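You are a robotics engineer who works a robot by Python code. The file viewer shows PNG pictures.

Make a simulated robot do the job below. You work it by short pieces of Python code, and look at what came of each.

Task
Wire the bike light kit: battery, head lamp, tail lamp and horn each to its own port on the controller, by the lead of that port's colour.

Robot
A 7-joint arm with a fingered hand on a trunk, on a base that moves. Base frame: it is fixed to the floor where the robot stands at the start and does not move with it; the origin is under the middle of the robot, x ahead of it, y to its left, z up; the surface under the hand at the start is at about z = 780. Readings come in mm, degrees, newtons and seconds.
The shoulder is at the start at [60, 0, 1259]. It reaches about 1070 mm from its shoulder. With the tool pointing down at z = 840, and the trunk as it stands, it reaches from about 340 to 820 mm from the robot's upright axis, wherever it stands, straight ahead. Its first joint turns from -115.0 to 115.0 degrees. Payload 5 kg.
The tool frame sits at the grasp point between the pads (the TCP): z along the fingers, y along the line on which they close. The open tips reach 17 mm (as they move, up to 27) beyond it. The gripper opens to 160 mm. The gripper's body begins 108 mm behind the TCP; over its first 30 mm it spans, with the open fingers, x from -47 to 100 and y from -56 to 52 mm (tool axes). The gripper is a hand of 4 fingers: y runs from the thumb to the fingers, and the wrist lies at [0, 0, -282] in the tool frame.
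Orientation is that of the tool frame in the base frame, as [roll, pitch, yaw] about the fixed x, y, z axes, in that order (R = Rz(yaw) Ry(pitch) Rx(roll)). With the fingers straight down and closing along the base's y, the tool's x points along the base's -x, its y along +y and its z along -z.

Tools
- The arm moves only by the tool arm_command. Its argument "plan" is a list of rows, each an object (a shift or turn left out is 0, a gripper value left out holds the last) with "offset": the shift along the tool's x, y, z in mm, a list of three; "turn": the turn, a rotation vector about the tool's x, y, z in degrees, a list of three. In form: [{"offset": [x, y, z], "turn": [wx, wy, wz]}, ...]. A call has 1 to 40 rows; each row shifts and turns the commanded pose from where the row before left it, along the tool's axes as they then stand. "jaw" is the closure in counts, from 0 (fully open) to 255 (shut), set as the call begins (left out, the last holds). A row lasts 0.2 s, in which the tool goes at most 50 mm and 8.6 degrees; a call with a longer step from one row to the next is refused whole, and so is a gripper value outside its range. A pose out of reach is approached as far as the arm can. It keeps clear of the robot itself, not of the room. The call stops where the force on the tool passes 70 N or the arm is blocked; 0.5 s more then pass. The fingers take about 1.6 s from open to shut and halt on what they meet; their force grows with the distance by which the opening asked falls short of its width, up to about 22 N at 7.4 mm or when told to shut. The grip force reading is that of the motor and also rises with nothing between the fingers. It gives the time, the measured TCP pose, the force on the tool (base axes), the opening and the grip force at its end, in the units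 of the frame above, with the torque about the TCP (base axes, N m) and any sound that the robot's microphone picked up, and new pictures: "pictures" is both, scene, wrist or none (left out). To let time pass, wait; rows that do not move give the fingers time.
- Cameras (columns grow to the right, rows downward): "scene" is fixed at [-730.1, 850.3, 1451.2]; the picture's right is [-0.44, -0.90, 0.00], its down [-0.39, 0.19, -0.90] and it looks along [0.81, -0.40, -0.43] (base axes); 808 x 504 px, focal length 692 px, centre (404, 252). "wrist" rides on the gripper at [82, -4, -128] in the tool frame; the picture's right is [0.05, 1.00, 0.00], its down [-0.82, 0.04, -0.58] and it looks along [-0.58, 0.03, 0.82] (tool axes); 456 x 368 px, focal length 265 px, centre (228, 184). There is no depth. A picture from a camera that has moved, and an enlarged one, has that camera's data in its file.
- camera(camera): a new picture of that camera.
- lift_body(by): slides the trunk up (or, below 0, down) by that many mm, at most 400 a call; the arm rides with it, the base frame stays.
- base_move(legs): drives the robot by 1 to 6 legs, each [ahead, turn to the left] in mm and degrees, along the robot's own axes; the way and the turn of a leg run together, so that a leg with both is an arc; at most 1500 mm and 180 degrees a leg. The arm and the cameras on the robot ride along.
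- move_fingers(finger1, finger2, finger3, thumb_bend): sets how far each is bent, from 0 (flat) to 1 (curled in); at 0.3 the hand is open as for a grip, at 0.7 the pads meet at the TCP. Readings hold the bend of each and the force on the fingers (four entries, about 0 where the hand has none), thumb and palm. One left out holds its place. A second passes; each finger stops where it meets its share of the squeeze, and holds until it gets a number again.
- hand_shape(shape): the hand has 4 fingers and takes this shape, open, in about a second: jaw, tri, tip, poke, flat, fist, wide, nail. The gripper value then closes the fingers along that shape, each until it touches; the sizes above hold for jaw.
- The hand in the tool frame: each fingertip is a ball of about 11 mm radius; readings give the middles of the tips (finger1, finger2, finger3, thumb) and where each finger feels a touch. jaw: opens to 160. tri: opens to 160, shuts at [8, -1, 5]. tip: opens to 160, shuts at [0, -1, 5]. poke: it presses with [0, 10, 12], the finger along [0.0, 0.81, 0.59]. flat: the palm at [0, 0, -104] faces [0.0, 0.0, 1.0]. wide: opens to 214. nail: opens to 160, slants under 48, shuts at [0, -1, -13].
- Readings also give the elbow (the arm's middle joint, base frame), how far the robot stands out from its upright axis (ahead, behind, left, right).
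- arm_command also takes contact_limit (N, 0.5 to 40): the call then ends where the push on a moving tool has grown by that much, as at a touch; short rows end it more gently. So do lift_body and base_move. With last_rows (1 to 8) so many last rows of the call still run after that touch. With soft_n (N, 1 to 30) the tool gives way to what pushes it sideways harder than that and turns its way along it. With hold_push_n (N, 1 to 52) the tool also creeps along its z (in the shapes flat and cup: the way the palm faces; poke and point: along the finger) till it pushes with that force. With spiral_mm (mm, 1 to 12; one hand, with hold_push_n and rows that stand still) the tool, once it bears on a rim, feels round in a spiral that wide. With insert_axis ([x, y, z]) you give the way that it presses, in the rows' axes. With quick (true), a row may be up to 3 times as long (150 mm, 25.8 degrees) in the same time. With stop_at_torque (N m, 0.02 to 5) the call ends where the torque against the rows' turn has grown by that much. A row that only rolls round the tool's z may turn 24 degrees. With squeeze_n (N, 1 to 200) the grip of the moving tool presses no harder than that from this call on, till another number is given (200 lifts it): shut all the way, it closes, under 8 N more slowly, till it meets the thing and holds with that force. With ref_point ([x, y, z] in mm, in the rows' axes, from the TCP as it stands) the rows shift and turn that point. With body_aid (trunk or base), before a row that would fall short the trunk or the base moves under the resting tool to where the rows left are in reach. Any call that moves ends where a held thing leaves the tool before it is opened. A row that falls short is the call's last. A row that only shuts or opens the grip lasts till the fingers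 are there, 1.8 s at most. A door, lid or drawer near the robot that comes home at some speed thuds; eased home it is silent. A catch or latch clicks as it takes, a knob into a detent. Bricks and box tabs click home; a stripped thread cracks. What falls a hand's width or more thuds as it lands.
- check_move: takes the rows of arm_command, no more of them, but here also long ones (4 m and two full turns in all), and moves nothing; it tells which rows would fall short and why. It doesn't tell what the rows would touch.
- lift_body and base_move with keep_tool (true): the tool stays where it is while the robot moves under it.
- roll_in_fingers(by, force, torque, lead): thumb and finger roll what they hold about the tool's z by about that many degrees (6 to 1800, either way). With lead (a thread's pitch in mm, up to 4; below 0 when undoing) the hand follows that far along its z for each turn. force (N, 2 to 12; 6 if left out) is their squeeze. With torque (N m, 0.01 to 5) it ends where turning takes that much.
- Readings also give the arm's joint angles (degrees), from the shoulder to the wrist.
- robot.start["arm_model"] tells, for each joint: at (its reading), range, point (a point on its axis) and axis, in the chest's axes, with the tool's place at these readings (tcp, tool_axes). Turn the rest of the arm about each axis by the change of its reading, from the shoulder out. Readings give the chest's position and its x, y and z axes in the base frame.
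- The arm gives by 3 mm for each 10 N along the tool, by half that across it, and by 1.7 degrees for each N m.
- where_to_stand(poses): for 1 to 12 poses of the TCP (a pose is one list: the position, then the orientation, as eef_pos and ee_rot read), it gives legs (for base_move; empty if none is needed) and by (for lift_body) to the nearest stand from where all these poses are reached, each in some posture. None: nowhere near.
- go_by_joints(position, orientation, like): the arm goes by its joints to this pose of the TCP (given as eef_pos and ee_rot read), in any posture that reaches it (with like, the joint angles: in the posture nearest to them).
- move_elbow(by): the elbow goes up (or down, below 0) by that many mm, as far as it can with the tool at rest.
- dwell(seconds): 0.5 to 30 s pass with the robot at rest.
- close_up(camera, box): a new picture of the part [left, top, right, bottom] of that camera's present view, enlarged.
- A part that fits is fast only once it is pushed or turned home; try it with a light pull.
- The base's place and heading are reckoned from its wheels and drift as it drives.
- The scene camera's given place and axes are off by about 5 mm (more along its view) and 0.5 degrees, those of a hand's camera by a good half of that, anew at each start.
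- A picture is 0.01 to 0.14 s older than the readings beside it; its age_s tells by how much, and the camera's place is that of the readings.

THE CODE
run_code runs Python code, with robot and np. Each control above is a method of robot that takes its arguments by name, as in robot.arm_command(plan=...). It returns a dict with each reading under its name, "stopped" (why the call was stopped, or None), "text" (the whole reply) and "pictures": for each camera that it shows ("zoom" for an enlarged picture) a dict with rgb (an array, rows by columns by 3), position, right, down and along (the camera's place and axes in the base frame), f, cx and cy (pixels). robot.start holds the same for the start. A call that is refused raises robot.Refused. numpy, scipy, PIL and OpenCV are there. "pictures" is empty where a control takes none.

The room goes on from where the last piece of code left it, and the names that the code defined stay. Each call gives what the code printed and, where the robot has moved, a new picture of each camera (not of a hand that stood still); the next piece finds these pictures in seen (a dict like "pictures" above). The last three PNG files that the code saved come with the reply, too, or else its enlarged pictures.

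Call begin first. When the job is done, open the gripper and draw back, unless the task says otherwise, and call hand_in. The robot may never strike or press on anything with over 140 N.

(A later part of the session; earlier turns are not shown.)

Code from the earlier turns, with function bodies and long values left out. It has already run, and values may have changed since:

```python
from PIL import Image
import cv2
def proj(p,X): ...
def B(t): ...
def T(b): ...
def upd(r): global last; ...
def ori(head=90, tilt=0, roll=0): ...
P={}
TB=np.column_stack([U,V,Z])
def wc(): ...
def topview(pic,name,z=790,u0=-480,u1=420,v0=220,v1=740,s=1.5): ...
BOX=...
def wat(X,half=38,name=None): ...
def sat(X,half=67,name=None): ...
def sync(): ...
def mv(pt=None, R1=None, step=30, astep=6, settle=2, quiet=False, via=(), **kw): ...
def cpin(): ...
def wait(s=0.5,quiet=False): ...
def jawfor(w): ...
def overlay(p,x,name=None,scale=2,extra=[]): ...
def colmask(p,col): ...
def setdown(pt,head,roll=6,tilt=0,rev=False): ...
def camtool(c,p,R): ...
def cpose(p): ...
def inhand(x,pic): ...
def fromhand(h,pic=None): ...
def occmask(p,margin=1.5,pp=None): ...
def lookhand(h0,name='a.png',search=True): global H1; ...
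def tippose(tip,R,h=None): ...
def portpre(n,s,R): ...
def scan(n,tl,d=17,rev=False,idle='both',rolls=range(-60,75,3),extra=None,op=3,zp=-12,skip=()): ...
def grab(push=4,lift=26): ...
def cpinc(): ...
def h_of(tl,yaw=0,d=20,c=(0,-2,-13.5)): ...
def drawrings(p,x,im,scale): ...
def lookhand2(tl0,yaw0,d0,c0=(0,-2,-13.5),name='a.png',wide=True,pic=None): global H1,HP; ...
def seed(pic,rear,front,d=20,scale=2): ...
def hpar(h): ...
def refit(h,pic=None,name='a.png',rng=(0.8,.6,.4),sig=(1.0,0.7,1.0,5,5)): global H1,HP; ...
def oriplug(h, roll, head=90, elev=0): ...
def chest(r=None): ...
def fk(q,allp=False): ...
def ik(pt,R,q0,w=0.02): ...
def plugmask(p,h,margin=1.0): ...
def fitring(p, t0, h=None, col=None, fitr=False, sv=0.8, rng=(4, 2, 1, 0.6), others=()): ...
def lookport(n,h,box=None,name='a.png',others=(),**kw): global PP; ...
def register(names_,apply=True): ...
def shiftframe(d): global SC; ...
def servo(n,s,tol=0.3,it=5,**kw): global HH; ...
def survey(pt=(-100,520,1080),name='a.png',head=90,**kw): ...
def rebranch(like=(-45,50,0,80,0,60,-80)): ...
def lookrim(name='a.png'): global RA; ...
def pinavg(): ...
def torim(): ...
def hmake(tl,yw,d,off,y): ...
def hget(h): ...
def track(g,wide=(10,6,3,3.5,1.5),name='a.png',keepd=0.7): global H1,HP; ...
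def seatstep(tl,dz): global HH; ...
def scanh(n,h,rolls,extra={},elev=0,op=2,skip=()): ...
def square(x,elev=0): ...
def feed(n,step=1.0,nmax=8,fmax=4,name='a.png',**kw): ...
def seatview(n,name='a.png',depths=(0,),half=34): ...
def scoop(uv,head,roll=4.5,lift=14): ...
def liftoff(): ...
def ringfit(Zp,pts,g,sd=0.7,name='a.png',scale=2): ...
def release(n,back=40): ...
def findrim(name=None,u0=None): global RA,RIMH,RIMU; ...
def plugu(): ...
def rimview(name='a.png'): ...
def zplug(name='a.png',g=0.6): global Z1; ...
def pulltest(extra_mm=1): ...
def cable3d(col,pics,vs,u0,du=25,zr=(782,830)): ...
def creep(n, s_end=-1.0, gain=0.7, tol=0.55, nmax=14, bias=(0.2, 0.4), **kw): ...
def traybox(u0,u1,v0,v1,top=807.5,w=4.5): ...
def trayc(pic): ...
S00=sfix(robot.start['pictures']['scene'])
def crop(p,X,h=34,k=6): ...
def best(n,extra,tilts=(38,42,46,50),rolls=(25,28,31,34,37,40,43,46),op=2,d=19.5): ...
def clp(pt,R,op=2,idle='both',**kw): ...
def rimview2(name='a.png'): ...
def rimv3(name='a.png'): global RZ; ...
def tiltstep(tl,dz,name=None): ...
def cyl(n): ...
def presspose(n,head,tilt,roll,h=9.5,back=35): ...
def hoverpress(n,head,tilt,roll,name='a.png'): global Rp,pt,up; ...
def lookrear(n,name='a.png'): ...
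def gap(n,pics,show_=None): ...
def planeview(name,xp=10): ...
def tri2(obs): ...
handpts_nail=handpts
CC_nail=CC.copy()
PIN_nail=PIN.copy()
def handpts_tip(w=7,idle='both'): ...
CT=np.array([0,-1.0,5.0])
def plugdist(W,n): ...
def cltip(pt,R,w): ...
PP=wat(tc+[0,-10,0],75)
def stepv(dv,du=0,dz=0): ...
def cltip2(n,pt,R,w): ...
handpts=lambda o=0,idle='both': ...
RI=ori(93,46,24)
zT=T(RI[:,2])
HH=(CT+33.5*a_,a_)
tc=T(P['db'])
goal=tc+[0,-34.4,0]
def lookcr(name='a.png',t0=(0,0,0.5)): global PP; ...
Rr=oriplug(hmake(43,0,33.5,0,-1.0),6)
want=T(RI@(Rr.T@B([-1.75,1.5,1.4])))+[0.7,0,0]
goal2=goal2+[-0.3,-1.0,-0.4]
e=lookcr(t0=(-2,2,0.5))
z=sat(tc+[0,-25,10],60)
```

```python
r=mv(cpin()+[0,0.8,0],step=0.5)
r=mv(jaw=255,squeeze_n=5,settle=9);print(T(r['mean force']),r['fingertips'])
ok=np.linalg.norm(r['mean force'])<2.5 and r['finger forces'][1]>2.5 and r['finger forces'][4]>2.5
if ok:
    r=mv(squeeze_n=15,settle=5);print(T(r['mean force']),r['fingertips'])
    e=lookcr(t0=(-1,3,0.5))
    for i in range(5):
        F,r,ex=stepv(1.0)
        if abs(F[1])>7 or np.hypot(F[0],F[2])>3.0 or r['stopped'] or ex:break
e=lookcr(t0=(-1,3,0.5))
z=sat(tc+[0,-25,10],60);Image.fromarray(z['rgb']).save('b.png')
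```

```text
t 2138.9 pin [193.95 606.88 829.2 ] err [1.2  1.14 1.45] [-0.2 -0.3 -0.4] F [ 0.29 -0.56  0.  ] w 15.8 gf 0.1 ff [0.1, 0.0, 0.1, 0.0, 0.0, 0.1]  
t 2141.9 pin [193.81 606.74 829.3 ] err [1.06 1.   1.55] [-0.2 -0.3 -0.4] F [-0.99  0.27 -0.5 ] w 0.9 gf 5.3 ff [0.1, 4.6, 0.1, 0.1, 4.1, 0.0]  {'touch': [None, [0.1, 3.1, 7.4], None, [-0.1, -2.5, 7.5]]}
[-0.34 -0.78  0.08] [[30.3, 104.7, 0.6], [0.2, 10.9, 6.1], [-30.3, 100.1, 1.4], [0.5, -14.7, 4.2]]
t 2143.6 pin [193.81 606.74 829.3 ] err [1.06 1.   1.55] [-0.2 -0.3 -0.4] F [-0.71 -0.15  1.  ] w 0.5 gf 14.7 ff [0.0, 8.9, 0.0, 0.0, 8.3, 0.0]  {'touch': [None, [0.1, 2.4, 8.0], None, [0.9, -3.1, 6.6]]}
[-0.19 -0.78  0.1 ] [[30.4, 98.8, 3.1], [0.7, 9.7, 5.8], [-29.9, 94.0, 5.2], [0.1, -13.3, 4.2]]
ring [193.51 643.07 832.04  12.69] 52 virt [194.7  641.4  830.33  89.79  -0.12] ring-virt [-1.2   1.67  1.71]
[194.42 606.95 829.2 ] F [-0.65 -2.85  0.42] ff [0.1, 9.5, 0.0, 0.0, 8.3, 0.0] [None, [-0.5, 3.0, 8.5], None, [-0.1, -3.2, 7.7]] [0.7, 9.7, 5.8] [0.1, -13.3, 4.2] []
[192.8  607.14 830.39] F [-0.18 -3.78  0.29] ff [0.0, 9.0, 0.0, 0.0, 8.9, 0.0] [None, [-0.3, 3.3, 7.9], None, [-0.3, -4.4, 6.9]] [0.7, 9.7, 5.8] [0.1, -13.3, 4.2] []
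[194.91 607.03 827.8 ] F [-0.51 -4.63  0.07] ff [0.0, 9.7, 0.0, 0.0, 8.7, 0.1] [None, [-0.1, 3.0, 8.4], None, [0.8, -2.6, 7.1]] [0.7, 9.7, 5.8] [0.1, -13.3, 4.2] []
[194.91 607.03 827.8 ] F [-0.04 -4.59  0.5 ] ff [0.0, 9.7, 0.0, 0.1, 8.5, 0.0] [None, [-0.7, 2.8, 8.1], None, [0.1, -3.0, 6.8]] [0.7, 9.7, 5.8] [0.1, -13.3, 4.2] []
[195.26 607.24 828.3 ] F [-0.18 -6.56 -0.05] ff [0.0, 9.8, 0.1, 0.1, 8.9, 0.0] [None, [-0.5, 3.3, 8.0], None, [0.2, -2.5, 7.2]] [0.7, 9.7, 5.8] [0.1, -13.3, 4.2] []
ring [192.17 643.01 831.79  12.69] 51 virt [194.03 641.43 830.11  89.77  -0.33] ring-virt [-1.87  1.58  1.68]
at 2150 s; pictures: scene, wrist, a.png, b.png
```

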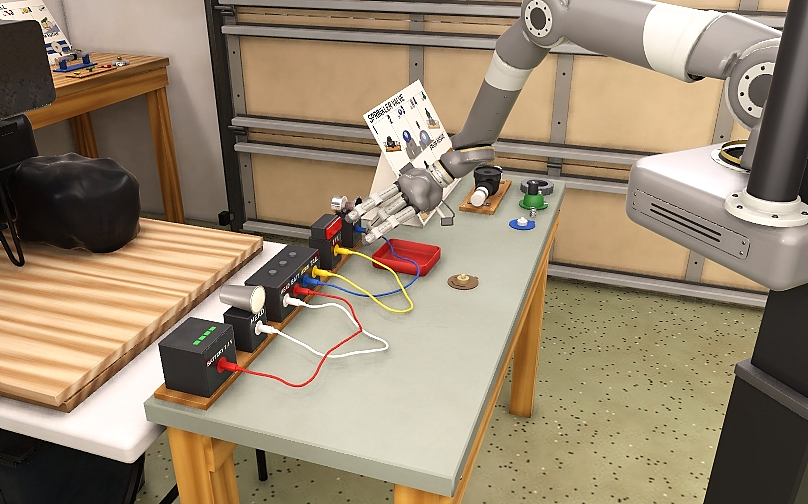

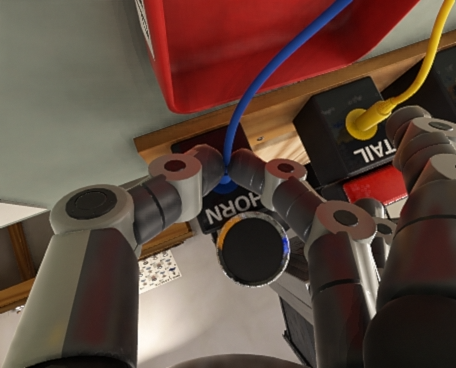

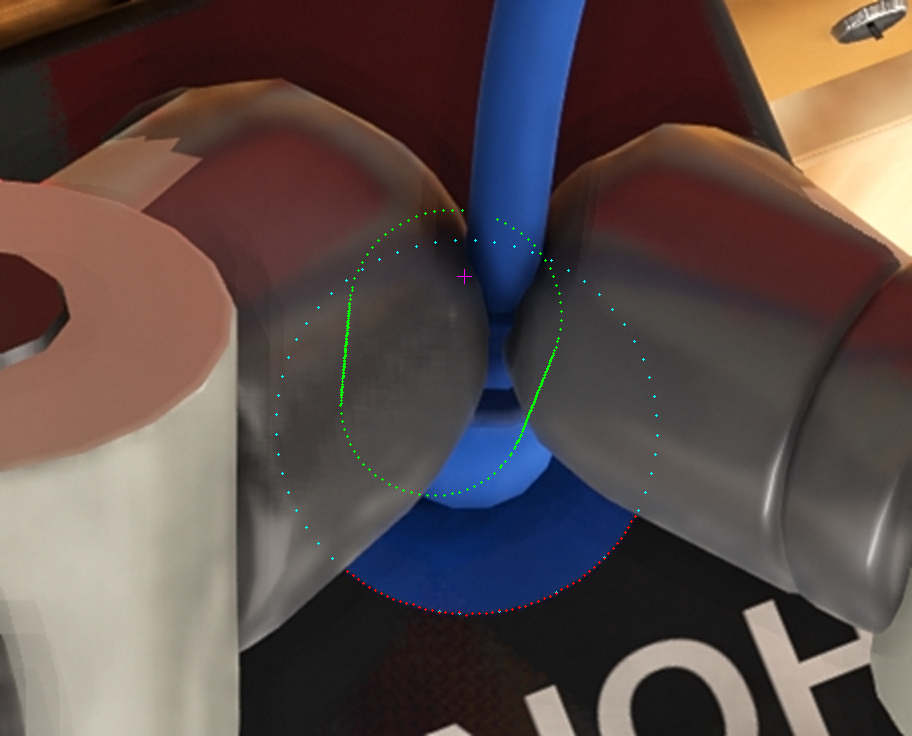

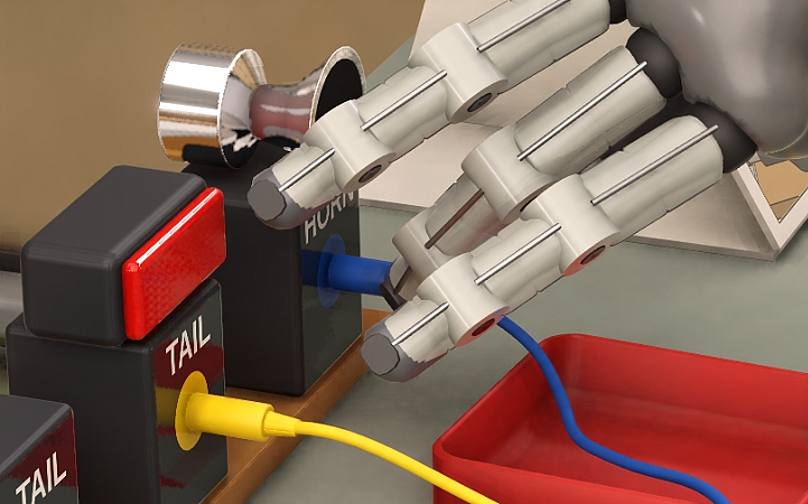

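```python
for i in range(7):
    F,r,ex=stepv(1.0)
    if abs(F[1])>12.5 or np.hypot(F[0],F[2])>3.5 or r['stopped'] or ex:break
e=lookcr(t0=(-1.5,3,0.5))
for i in range(18):
    F,r,ex=stepv(-1.2 if F[1]<-4 else -0.7)
    if F[1]>-1.3:break
e=lookcr(t0=(-1.5,3,0.5))
z=sat(tc+[0,-15,0],30);Image.fromarray(z['rgb']).save('b.png')
```

```text
[194.62 607.44 827.8 ] F [ 0.03 -7.75  0.32] ff [0.1, 9.9, 0.1, 0.1, 9.1, 0.0] [None, [0.3, 3.0, 8.0], None, [0.1, -2.7, 7.5]] [0.7, 9.7, 5.8] [0.1, -13.3, 4.2] []
[194.89 608.58 830.2 ] F [-0.4  -8.08  0.28] ff [0.0, 10.1, 0.0, 0.1, 9.2, 0.1] [None, [-0.6, 3.3, 7.9], None, [0.2, -3.1, 7.2]] [0.7, 9.7, 5.8] [0.1, -13.3, 4.2] []
[194.96 608.78 829.99] F [ -0.42 -10.06   0.85] ff [0.1, 10.8, 0.0, 0.1, 9.5, 0.1] [None, [0.2, 3.1, 7.9], None, [0.0, -3.5, 5.8]] [0.7, 9.7, 5.8] [0.1, -13.3, 4.2] []
[194.96 609.06 829.99] F [ -0.49 -12.11   1.59] ff [0.0, 11.8, 0.0, 0.0, 10.1, 0.0] [None, [-0.1, 3.1, 7.6], None, [0.1, -3.6, 6.1]] [0.7, 9.7, 5.8] [0.1, -13.3, 4.2] []
[194.81 609.06 830.09] F [ -0.48 -12.6    1.77] ff [0.0, 12.5, 0.0, 0.0, 10.7, 0.1] [None, [0.5, 3.4, 6.6], None, [-0.6, -3.7, 5.5]] [0.7, 9.7, 5.8] [0.1, -13.3, 4.2] []
ring [192.21 643.05 830.9   12.69] 50 virt [193.72 643.03 829.16  89.86  -0.44] ring-virt [-1.51  0.02  1.74]
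[195.1  609.06 830.39] F [ -1.86 -11.89   0.46] ff [0.0, 12.5, 0.1, 0.0, 10.2, 0.0] [None, [0.1, 2.9, 6.4], None, [-0.5, -4.7, 7.5]] [0.7, 9.7, 5.8] [0.1, -13.3, 4.2] []
[195.03 608.86 830.3 ] F [-1.11 -9.85  1.1 ] ff [0.1, 12.1, 0.0, 0.0, 10.1, 0.1] [None, [-0.2, 3.2, 6.8], None, [0.2, -4.2, 5.8]] [0.7, 9.7, 5.8] [0.1, -13.3, 4.2] []
[194.75 608.57 830.3 ] F [-0.29 -6.83  1.22] ff [0.0, 11.2, 0.1, 0.1, 10.2, 0.0] [None, [0.0, 2.8, 6.7], None, [0.2, -4.6, 7.2]] [0.7, 9.7, 5.8] [0.1, -13.3, 4.2] []
[194.54 608.37 830.3 ] F [ 0.17 -4.82  0.9 ] ff [0.0, 10.6, 0.1, 0.0, 10.0, 0.0] [None, [0.1, 1.9, 6.6], None, [0.0, -3.9, 7.3]] [0.7, 9.7, 5.8] [0.1, -13.3, 4.2] []
[194.75 608.44 830.  ] F [-0.34 -5.37  1.07] ff [0.0, 11.1, 0.0, 0.1, 9.7, 0.0] [None, [0.2, 2.1, 7.3], None, [0.0, -4.3, 6.8]] [0.7, 9.7, 5.8] [0.1, -13.3, 4.2] []
[194.61 608.15 830.2 ] F [ 0.11 -3.05  0.28] ff [0.0, 10.3, 0.0, 0.0, 9.7, 0.0] [None, [-0.9, 2.0, 7.1], None, [0.3, -3.7, 6.8]] [0.7, 9.7, 5.8] [0.1, -13.3, 4.2] []
[194.83 607.95 829.81] F [-0.74 -1.11  1.24] ff [0.1, 10.4, 0.0, 0.0, 9.1, 0.1] [None, [0.2, 2.7, 7.5], None, [0.5, -3.9, 6.6]] [0.7, 9.7, 5.8] [0.1, -13.3, 4.2] []
ring [192.36 642.86 830.9   12.69] 52 virt [194.   640.75 829.16  89.84  -0.21] ring-virt [-1.64  2.11  1.74]
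at 2165 s; pictures: scene, wrist, a.png, b.png
```

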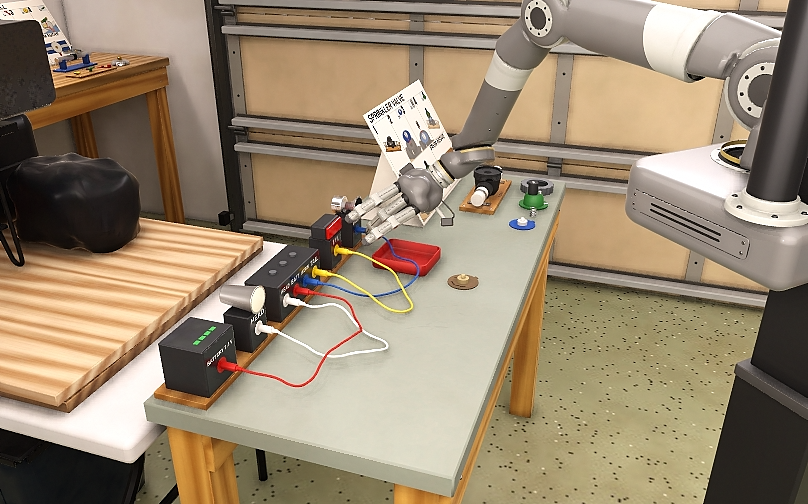

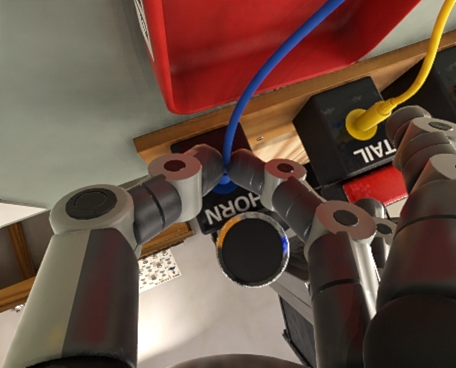

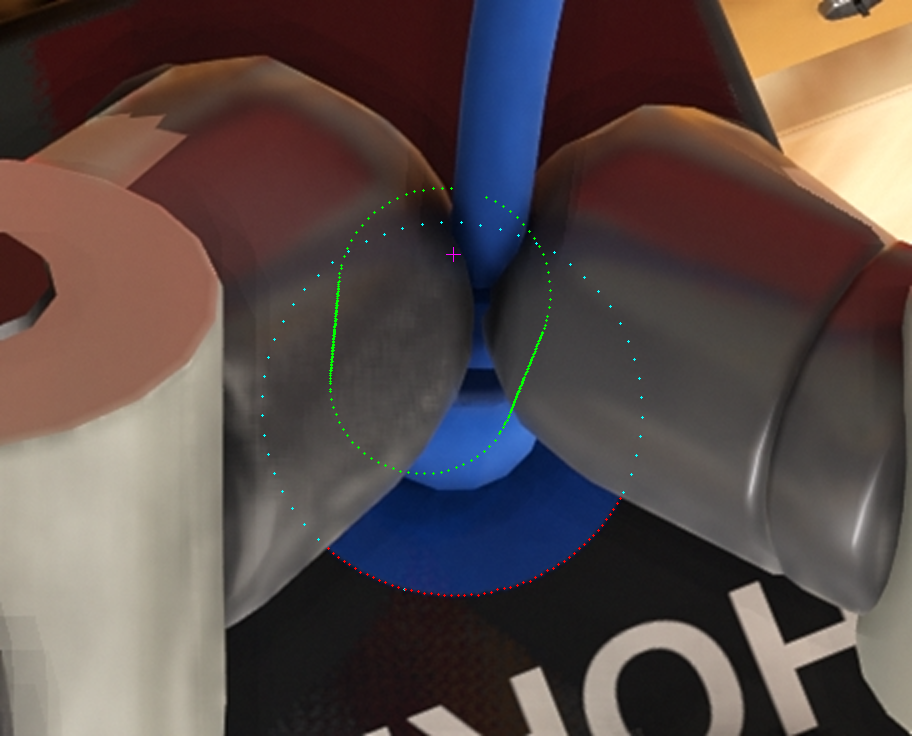

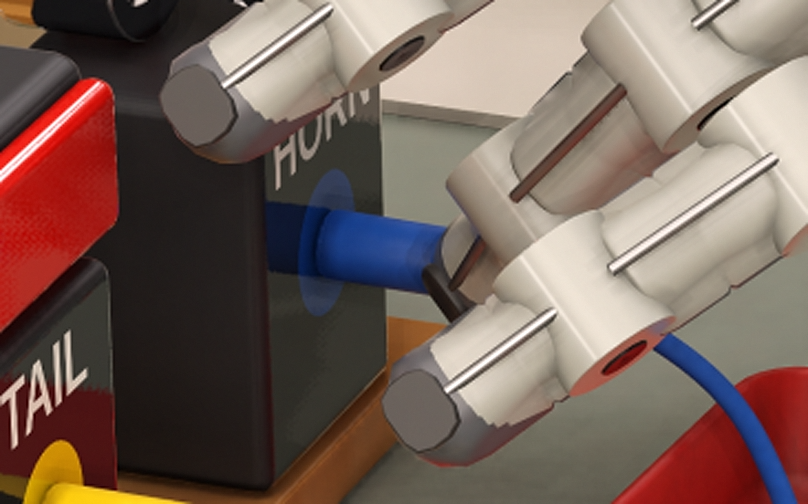

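```python
r=mv(jaw=jawfor(16),settle=7)
r=mv(cpin()-12*zT,step=3,contact_limit=2.5)
if not r['stopped']:
    r=mv(cpin()-40*zT,step=8,contact_limit=4)
if not r['stopped']:
    r=mv([205,500,970],step=20)
    r=mv([190,505,975],ori(90,-22,0),jaw=0,squeeze_n=200);wait(0.5)
    x=gap('db',[wat(T(P['db'])+[0,-16,0],36),sat(T(P['db'])+[0,-15,0],22)],'b.png')
    A=wc();topview(A,'a.png',z=807,u0=20,u1=320,v0=380,v1=660,s=3)
```

```text
t 2167.3 pin [194.56 607.52 828.51] err [ 1.83 -0.31  0.75] [-0.17 -0.23 -0.23] F [ 0.14  0.   -0.1 ] w 16.3 gf 0.1 ff [0.0, 0.0, 0.0, 0.0, 0.0, 0.0]  
t 2168.9 pin [197.69 599.85 836.61] err [1.12 0.46 1.23] [-0.17 -0.23 -0.23] F [-0.21  0.21  0.4 ] w 16.3 gf 0.0 ff [0.0, 0.0, 0.0, 0.0, 0.0, 0.0]  
t 2171.1 pin [211.19 569.74 860.31] err [ 1.83 -1.51 -0.45] [-0.17 -0.23 -0.23] F [ 0.72 -0.7  -0.1 ] w 16.3 gf 0.0 ff [0.0, 0.0, 0.0, 0.0, 0.0, 0.0]  
t 2173.1 pin [206.76 499.96 973.01] err [ 1.73 -0.03  3.02] [-0.17 -0.23 -0.23] F [ 0.07 -0.21  0.  ] w 16.3 gf 0.1 ff [0.0, 0.1, 0.0, 0.0, 0.0, 0.0]  
t 2176.0 pin [192.2  503.93 979.08] err [ 2.19 -1.04  4.06] [-0.4  -0.18 -0.06] F [ 0.36 -0.21 -0.1 ] w 159.5 gf 0.0 ff [0.0, 0.0, 0.0, 0.1, 0.0, 0.0]  
t 2176.5 pin [190.84 504.57 977.37] err [ 0.84 -0.41  2.36] [-0.2  -0.09 -0.1 ] F [ 0.5  -0.07 -0.2 ] w 159.5 gf 0.0 ff [0.0, 0.0, 0.0, 0.0, 0.1, 0.0]  
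db shoulder-ring [ 0.09 -0.06 -0.12] head 90.1 elev 1.4
at 2176 s; pictures: scene, wrist, b.png, a.png
```

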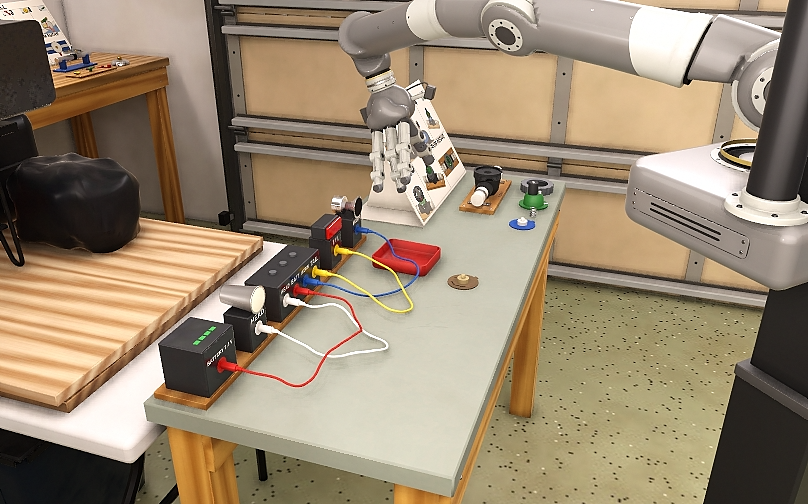

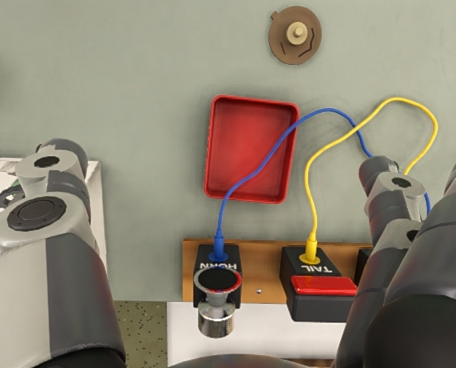

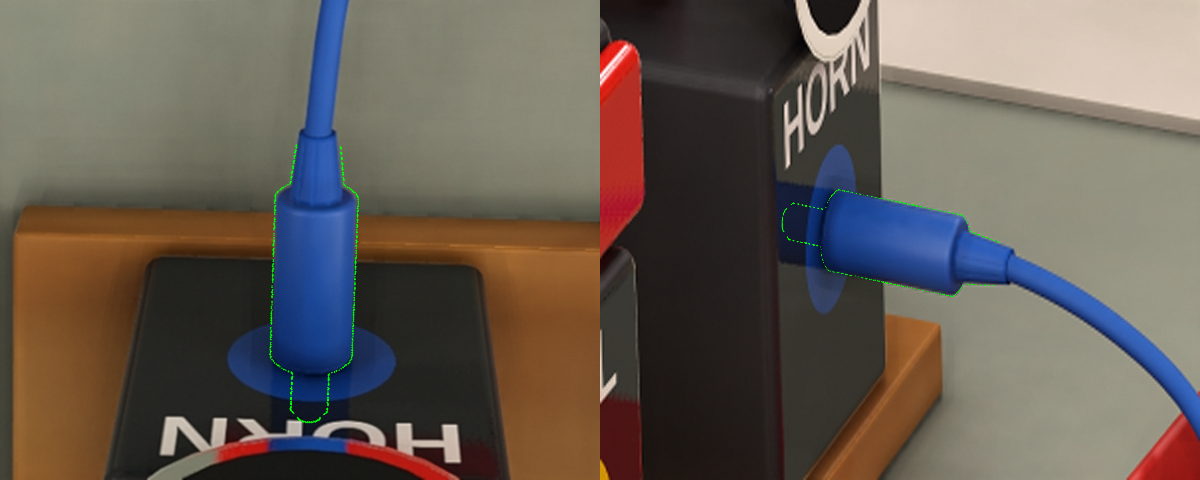

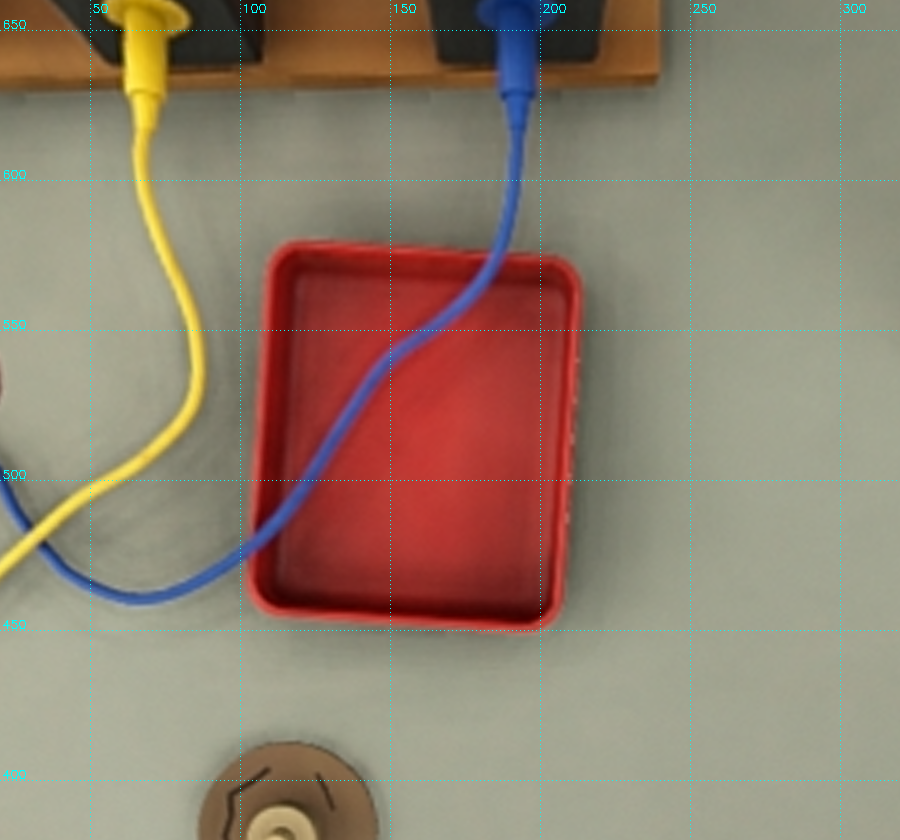

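```python
CC=CC_nail.copy();PIN=PIN_nail.copy();handpts=handpts_nail
r=upd(robot.hand_shape(shape='nail'));sync()
R=ori(88,0,11)
for pt in([156,433,803],[156,460,803],[156,478,803]):print(clp(pt,R,7,'rel',skip=('tray',)))
r=mv([156,432,900],R,jaw=jawfor(24))
r=mv([156,432,830],step=12)
r=mv([156,432,804],step=4,contact_limit=2.5);wait(0.5)
z=sat([150,460,805],75);Image.fromarray(z['rgb']).save('b.png')
```

```text
[(7.2, 'table', 'th'), (15.1, 'table', 'f2'), (18.2, 'disc', 'f2')]
[(7.2, 'table', 'th'), (15.1, 'table', 'f2'), (36.9, 'table', 'f1')]
[(7.2, 'table', 'th'), (15.1, 'table', 'f2'), (36.9, 'table', 'f1')]
t 2179.7 pin [154.49 433.22 896.39] err [-1.42  1.1  -3.63] [-0.41 -0.39  0.36] F [0.7  0.43 0.1 ] w 57.7 gf 0.0 ff [0.1, 0.1, 0.0, 0.1, 0.0, 0.1]  
t 2181.7 pin [154.81 432.26 829.79] err [-1.13  0.26 -0.23] [-0.01 -0.3   0.06] F [ 0.07 -0.21  0.  ] w 23.5 gf 0.1 ff [0.0, 0.1, 0.0, 0.0, 0.0, 0.0]  
t 2183.7 pin [156.57 432.53 805.58] err [0.64 0.49 1.57] [-0.21 -0.29 -0.04] F [-0.    0.28  0.3 ] w 23.5 gf 0.0 ff [0.0, 0.1, 0.1, 0.0, 0.1, 0.0]  
t 2184.2 pin [156.57 432.53 805.68] err [0.64 0.49 1.67] [-0.21 -0.29 -0.04] F [-0.    0.28  0.  ] w 23.5 gf 0.0 ff [0.1, 0.0, 0.0, 0.0, 0.1, 0.0]
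at 2184 s; pictures: scene, wrist, b.png
```

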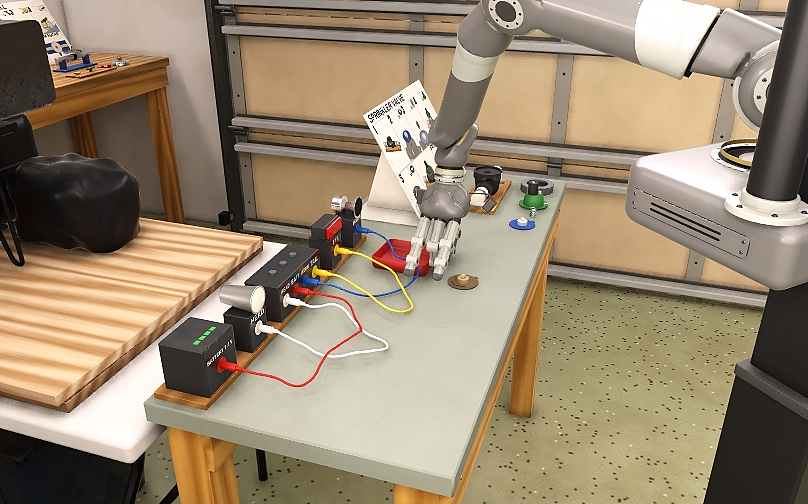

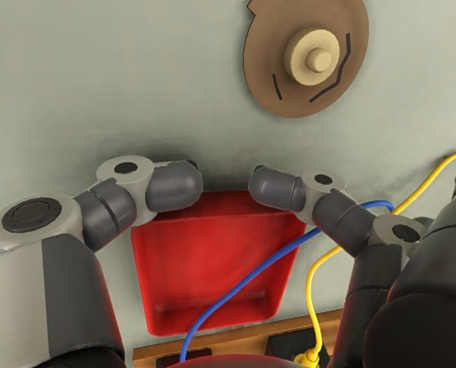

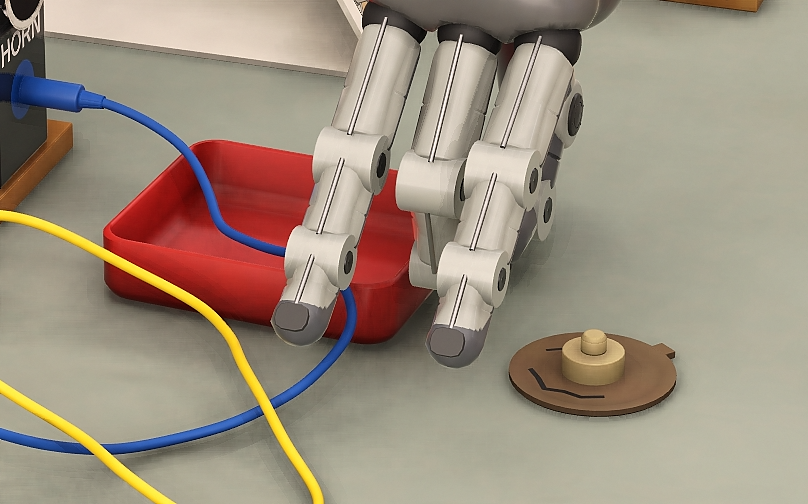

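```python
r=mv([156,434,802],step=2,contact_limit=2.5)
r=mv([156,462,802],ori(89,0,11),step=3,contact_limit=4);wait(0.5)
z=sat([150,530,805],90);Image.fromarray(z['rgb']).save('b.png')
A=wc();topview(A,'a.png',z=807,u0=20,u1=320,v0=400,v1=660,s=3)
```

```text
t 2185.4 pin [155.84 434.36 802.38] err [-0.09  0.32  0.37] [-0.21 -0.29 -0.04] F [-0.35 -0.22  0.4 ] w 23.5 gf 0.0 ff [0.1, 0.0, 0.0, 0.0, 0.1, 0.0]  
t 2188.0 pin [155.32 462.49 802.18] err [-0.63  0.46  0.17] [-0.1  -0.2   0.06] F [ 0.21 -0.21 -0.1 ] w 23.5 gf 0.1 ff [0.1, 0.1, 0.0, 0.0, 0.1, 0.1]  
t 2188.6 pin [155.32 462.49 802.18] err [-0.63  0.46  0.17] [-0.1  -0.2   0.06] F [ 0.   -0.28  0.2 ] w 23.5 gf 0.0 ff [0.0, 0.1, 0.1, 0.1, 0.1, 0.0]
at 2189 s; pictures: scene, wrist, b.png, a.png
```

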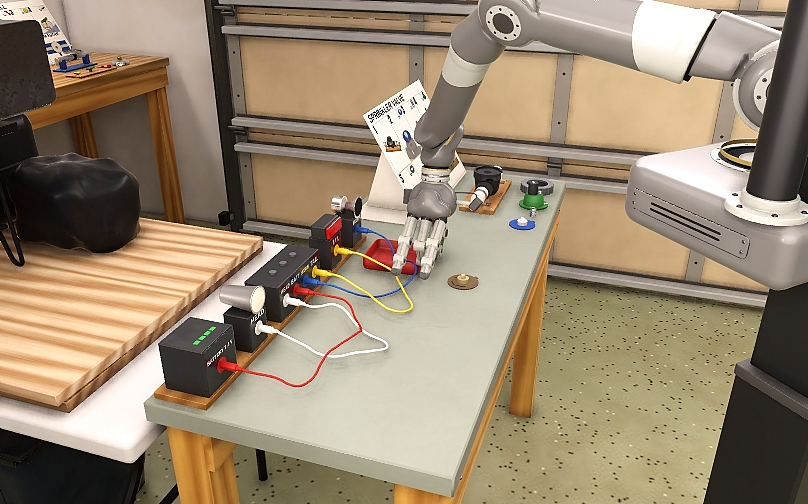

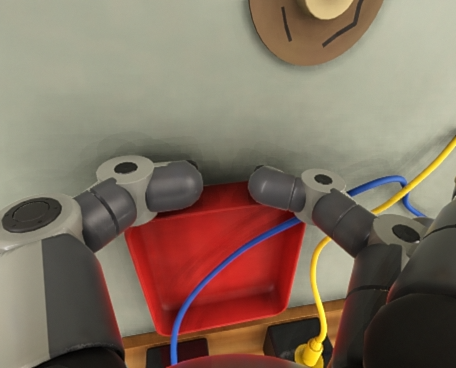

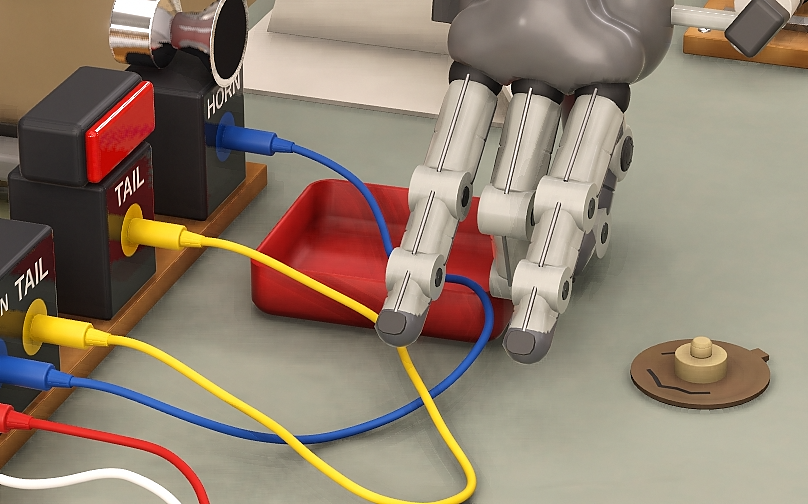

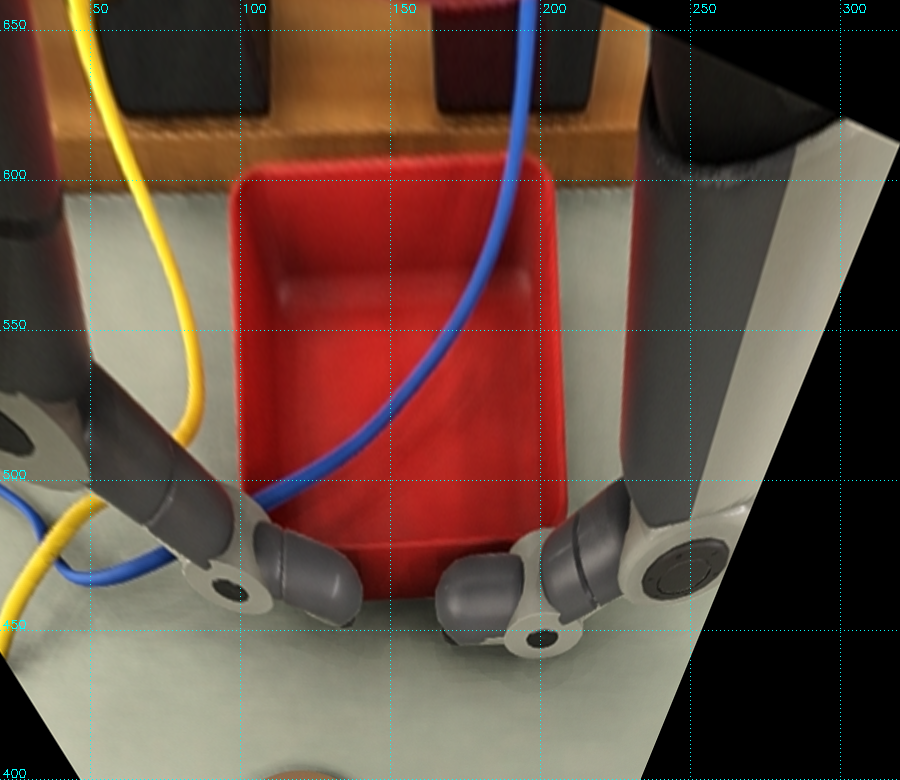

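```python
r=mv([154,457,802],ori(86,0,11),step=3,astep=1.5,contact_limit=4)
r=mv([156,472,802],step=3,contact_limit=4);wait(0.5)
if not r['stopped']:
    r=mv([156,456,804],step=5)
    r=mv([156,452,900],step=20)
    A=survey(pt=(150,480,1020),name=None)
    topview(A,'a.png',z=807,u0=20,u1=320,v0=340,v1=660,s=2.6)
    S1=robot.camera(camera='scene')['pictures']['scene']
    Image.fromarray(np.hstack([crop(S00,[160,550,795],50,5),crop(S1,[160,550,795],50,5)])).save('b.png')
```

```text
t 2189.6 pin [153.48 457.81 801.18] err [-0.47  0.77 -0.83] [-0.11 -0.19  0.26] F [ 0.79 -1.05  0.4 ] w 23.5 gf 0.2 ff [0.0, 0.0, 0.0, 0.1, 0.0, 0.0]  
t 2191.3 pin [157.41 473.16 800.88] err [ 1.45  1.09 -1.13] [-0.21 -0.19  0.26] F [ 0.21 -0.07  0.9 ] w 23.5 gf 0.1 ff [0.0, 0.2, 0.0, 0.0, 0.0, 0.1]  
t 2191.9 pin [157.34 473.2  800.88] err [ 1.38  1.16 -1.13] [-0.11 -0.19  0.26] F [0.99 0.15 0.1 ] w 23.5 gf 0.1 ff [0.0, 0.3, 0.1, 0.1, 0.0, 0.0]  
t 2193.1 pin [156.69 457.38 802.77] err [ 0.72  1.31 -1.23] [-0.21 -0.09  0.26] F [ 0.   0.  -0.1] w 23.5 gf 0.2 ff [0.1, 0.0, 0.0, 0.0, 0.0, 0.0]  
t 2194.7 pin [157.08 452.89 899.48] err [ 1.12  0.86 -0.53] [-0.11 -0.19  0.06] F [ 0.07 -0.07 -0.5 ] w 23.5 gf 0.0 ff [0.0, 0.0, 0.0, 0.0, 0.1, 0.1]
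at 2197 s; pictures: scene, wrist, a.png, b.png
```

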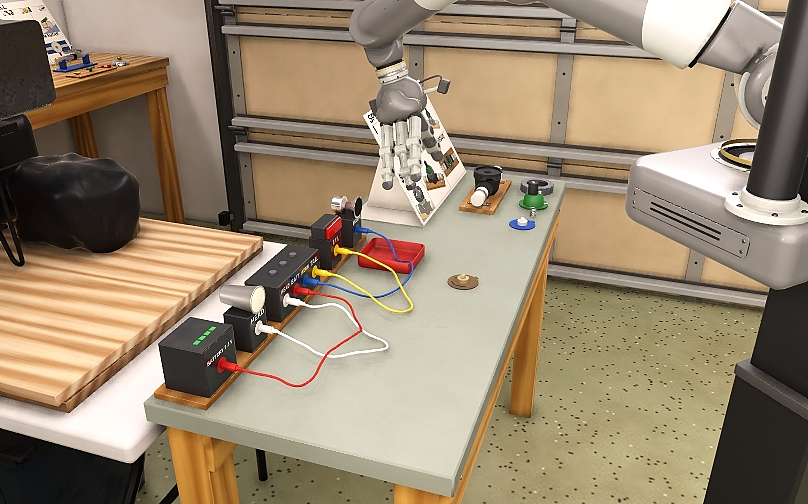

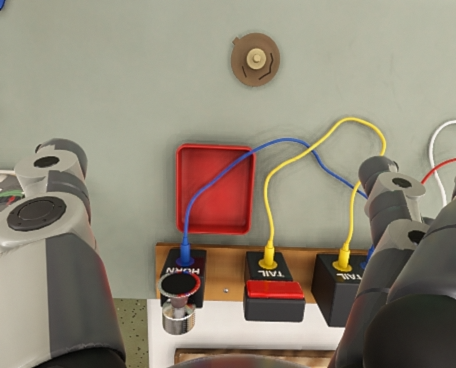

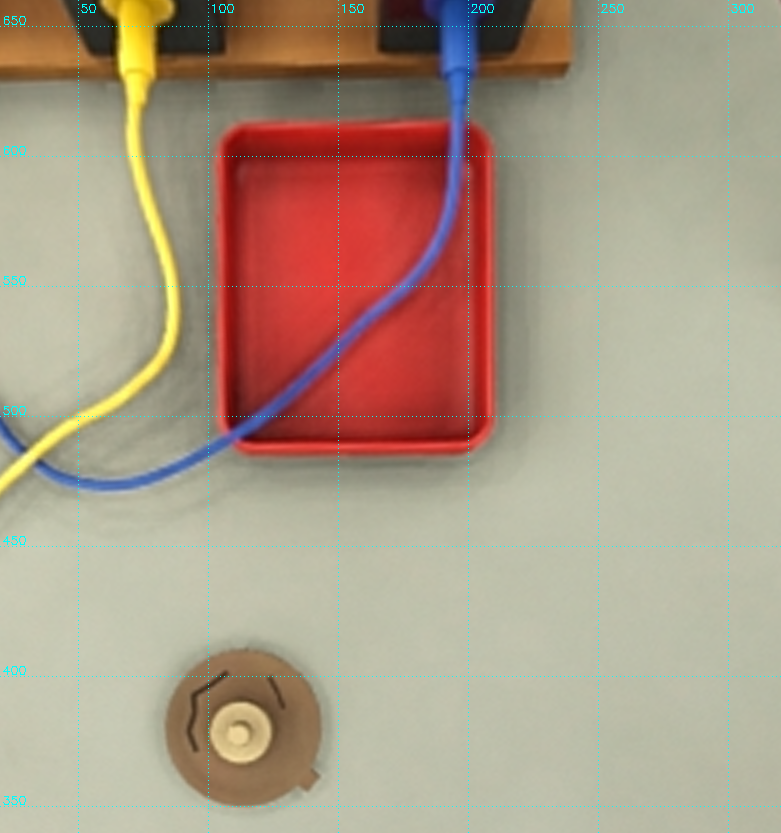

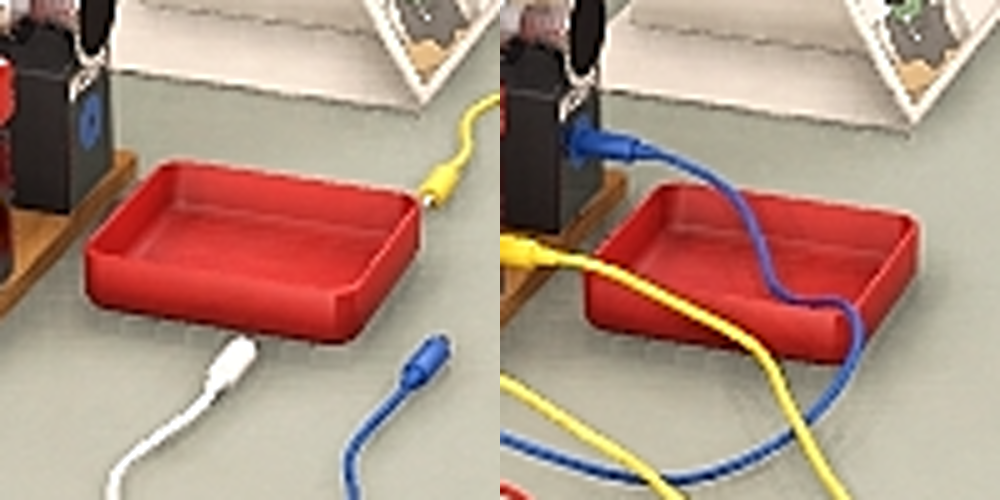

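```python
BOX['tray']=[103,210,485,614,780,807.5]
A=survey(pt=(-130,500,1000),name=None)
topview(A,'a.png',z=820,u0=-300,u1=30,v0=480,v1=660,s=3)
S1=sat([-150,590,815],110);Image.fromarray(S1['rgb']).save('b.png')
```

```text
at 2200 s; pictures: scene, wrist, a.png, b.png
```

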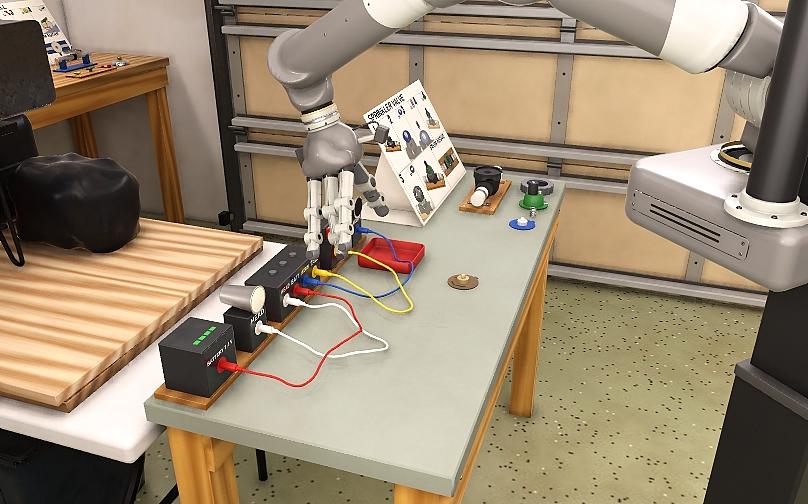

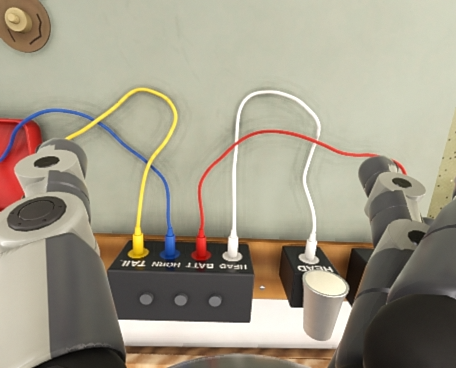

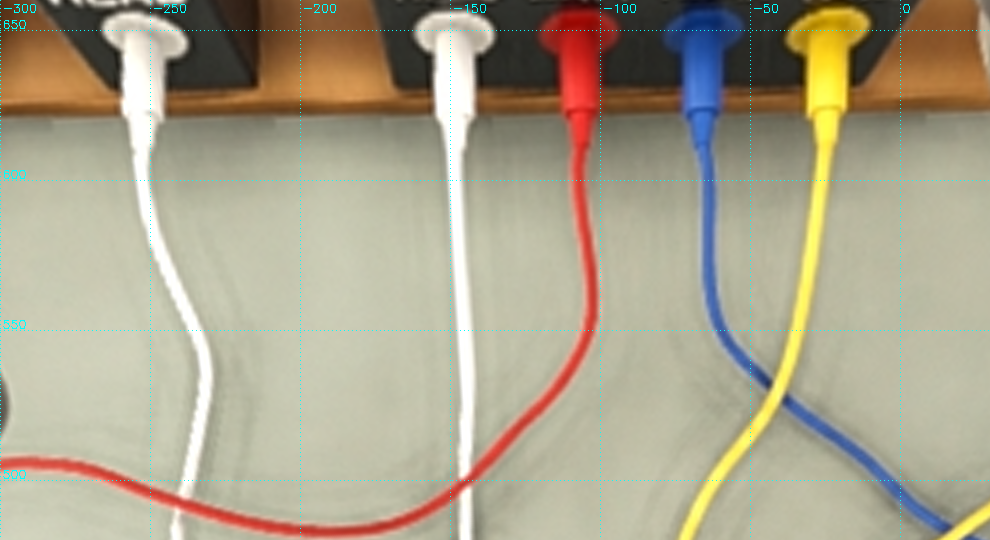

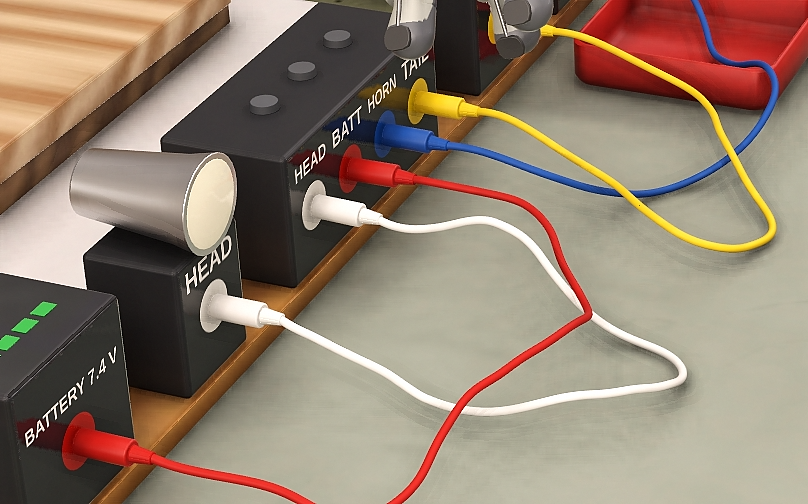

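```python
Wz=wat([-140,580,820],150)
import io,contextlib
def cab(col,u0,du=14):
    s=io.StringIO()
    with contextlib.redirect_stdout(s):cable3d(col,[Wz,S1],[598,590,580,570,560,550,540],u0,du,(783,855))
    a=np.array([[float(x) for x in l.split()] for l in s.getvalue().strip().split('\n')]);print(col,u0,a.tolist());return a[:,[1,0,2]]
CAB={}
for n,col,u0 in[('dw','w',-240),('cw','w',-146),('cr','r',-106),('cb','b',-64),('cy','y',-30)]:
    try:CAB[n]=cab(col,u0)
    except Exception as ex:print(n,ex)
```

```text
w -240 [[598.0, -249.5, 829.5, 4.1], [590.0, -249.0, 826.0, 4.8], [580.0, -247.5, 821.5, 4.1], [570.0, -245.0, 816.0, 4.0], [560.0, -242.0, 810.5, 3.9], [550.0, -239.0, 803.0, 4.1], [540.0, -238.5, 797.0, 3.9]]
w -146 [[598.0, -147.5, 828.0, 3.9], [590.0, -147.5, 827.5, 3.8], [580.0, -147.0, 828.5, 4.5], [570.0, -146.5, 831.5, 4.7], [560.0, -145.5, 835.0, 3.8], [550.0, -144.5, 837.5, 4.6], [540.0, -144.0, 837.5, 4.4]]
r -106 [[598.0, -108.0, 832.5, 5.1], [590.0, -108.0, 832.5, 4.9], [580.0, -106.0, 831.0, 4.8], [570.0, -105.0, 830.0, 4.3], [560.0, -103.5, 828.5, 4.5], [550.0, -104.0, 828.0, 4.4], [540.0, -108.0, 828.0, 4.3]]
b -64 [[598.0, -66.5, 831.0, 4.6], [590.0, -66.0, 830.5, 4.7], [580.0, -65.5, 829.0, 4.6], [570.0, -65.0, 827.0, 4.5], [560.0, -64.0, 824.0, 4.5], [550.0, -58.5, 818.0, 3.9], [540.0, -50.5, 811.0, 2.4]]
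y -30 [[598.0, -30.5, 834.0, 5.2], [590.0, -31.5, 834.0, 5.0], [580.0, -32.0, 832.0, 5.0], [570.0, -32.5, 827.5, 4.7], [560.0, -33.0, 822.5, 4.7], [550.0, -33.5, 818.0, 4.6], [540.0, -36.0, 815.0, 4.5]]
at 2200 s; pictures: 2815_zoom.png
```

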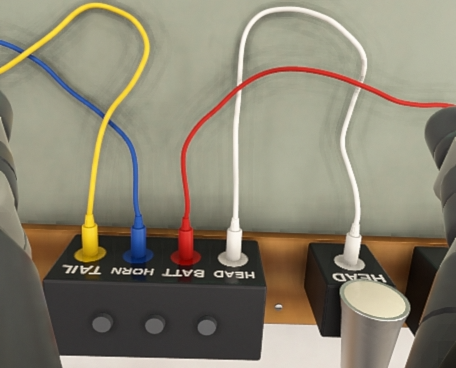

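```python
def plugdist2(W,n):
    t=T(P[n]);rad=np.hypot(W[:,0]-t[0],W[:,2]-t[2]);s=t[1]-0.3-W[:,1];o=[]
    for s0,s1,r_ in[(0,26,6),(26,31,4.2),(31,36.5,3.5)]:
        o.append(np.hypot(np.maximum(rad-r_,0),np.maximum(np.maximum(s0-s,s-s1),0)))
    return np.min(o,0)
CABP={}
for n,c in CAB.items():
    t=T(P[n]);c=np.vstack([t+[0,-36.5,0],c+[1.5,0,-0.5]]);s=np.linspace(0,len(c)-1,50);CABP[n]=np.column_stack([np.interp(s,np.arange(len(c)),c[:,k]) for k in range(3)])
def cl3(n,pt,R,w=15):
    pts,rs,nm=handpts_tip(w);nm=np.array(nm);W=((pts-CT)@R.T)@TB+np.array(pt);hard=[];soft=[]
    for m in P:
        if m==n:continue
        d=plugdist2(W,m)-rs;i=d.argmin();hard.append((round(float(d[i]),1),m,str(nm[i])))
        if m in CABP:
            d=np.linalg.norm(W[:,None]-CABP[m][None],axis=2).min(1)-rs-2.2;i=d.argmin();soft.append((round(float(d[i]),1),m+'c',str(nm[i])))
    for k,b in BOX.items():
        if k.startswith(('card','horn','valve','dia')):continue
        lo=np.array(b[0::2],float);hi=np.array(b[1::2],float);q=np.maximum(lo-W,W-hi)
        d=np.linalg.norm(np.maximum(q,0),axis=1)+np.minimum(q.max(1),0)-rs;i=d.argmin();hard.append((round(float(d[i]),1),k,str(nm[i])))
    return sorted(hard)[:3],sorted(soft)[:2]
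for n in('cw','cb'):
    res_=[]
    for hd in(90,93,96):
        for tl in(30,35,40,45,50):
            for ro in(-4,0,4,7,10,13):
                h,s=cl3(n,T(P[n])+[0,-34.2,0],ori(hd,tl,ro));res_.append((min(h[0][0]-0.5,s[0][0]+1.5),hd,tl,ro,h,s))
    for a in sorted(res_,reverse=True)[:5]:print(n,a)
print('cr as done',cl3('cr',T(P['cr'])+[0,-34.2,0],ori(90,43,6)))
```

```text
cw (0.3999999999999999, 96, 30, 7, [(1.5, 'cr', 'th'), (2.3, 'lamp4', 'f3'), (3.0, 'lamp3', 'f3')], [(-1.1, 'dwc', 'f1'), (1.4, 'crc', 'th')])
cw (-0.09999999999999998, 96, 30, 10, [(0.4, 'cr', 'th'), (2.0, 'lamp3', 'f3'), (2.0, 'lamp4', 'f3')], [(0.1, 'crc', 'th'), (3.2, 'dwc', 'f1')])
cw (-0.2, 96, 35, 10, [(0.3, 'cr', 'th'), (3.4, 'lamp3', 'f3'), (3.4, 'lamp4', 'f3')], [(-0.5, 'crc', 'th'), (0.7, 'dwc', 'f1')])
cw (-0.30000000000000004, 96, 40, 10, [(0.3, 'cr', 'th'), (5.0, 'lamp2', 'f3'), (5.0, 'lamp3', 'f3')], [(-1.8, 'dwc', 'f1'), (-1.1, 'crc', 'th')])
cw (-0.6000000000000001, 93, 40, 13, [(0.0, 'lamp1', 'f3'), (0.0, 'lamp2', 'f3'), (0.0, 'lamp3', 'f3')], [(-2.1, 'crc', 'th'), (0.2, 'dwc', 'f1')])
cb (-1.1, 93, 30, 7, [(2.2, 'cy', 'th'), (2.3, 'ctl', 'f3'), (3.4, 'cr', 'f2')], [(-2.6, 'cwc', 'f1'), (-1.4, 'cyc', 'th')])
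cb (-1.2000000000000002, 93, 30, 10, [(1.2, 'cy', 'th'), (2.2, 'ctl', 'f3'), (4.5, 'cr', 'f2')], [(-2.7, 'cyc', 'th'), (0.3, 'cwc', 'f1')])
cb (-1.2999999999999998, 96, 30, 10, [(0.7, 'cy', 'th'), (5.0, 'cr', 'f2'), (7.1, 'ctl', 'f3')], [(-2.8, 'cyc', 'th'), (-1.9, 'cwc', 'f1')])
cb (-1.7, 90, 35, 10, [(-1.2, 'ctl', 'f3'), (2.0, 'cy', 'th'), (4.1, 'cr', 'f2')], [(-3.0, 'cyc', 'th'), (0.8, 'cwc', 'f1')])
cb (-1.7, 90, 35, 7, [(-1.2, 'ctl', 'f3'), (2.8, 'cr', 'f2'), (2.8, 'cy', 'th')], [(-2.2, 'cwc', 'f1'), (-1.7, 'cyc', 'th')])
cr as done ([(2.3, 'cw', 'f2'), (2.8, 'cb', 'th'), (5.5, 'lamp1', 'f3')], [(3.4, 'cbc', 'th'), (3.6, 'cwc', 'f2')])
at 2200 s; pictures: none, as the robot has not moved
```

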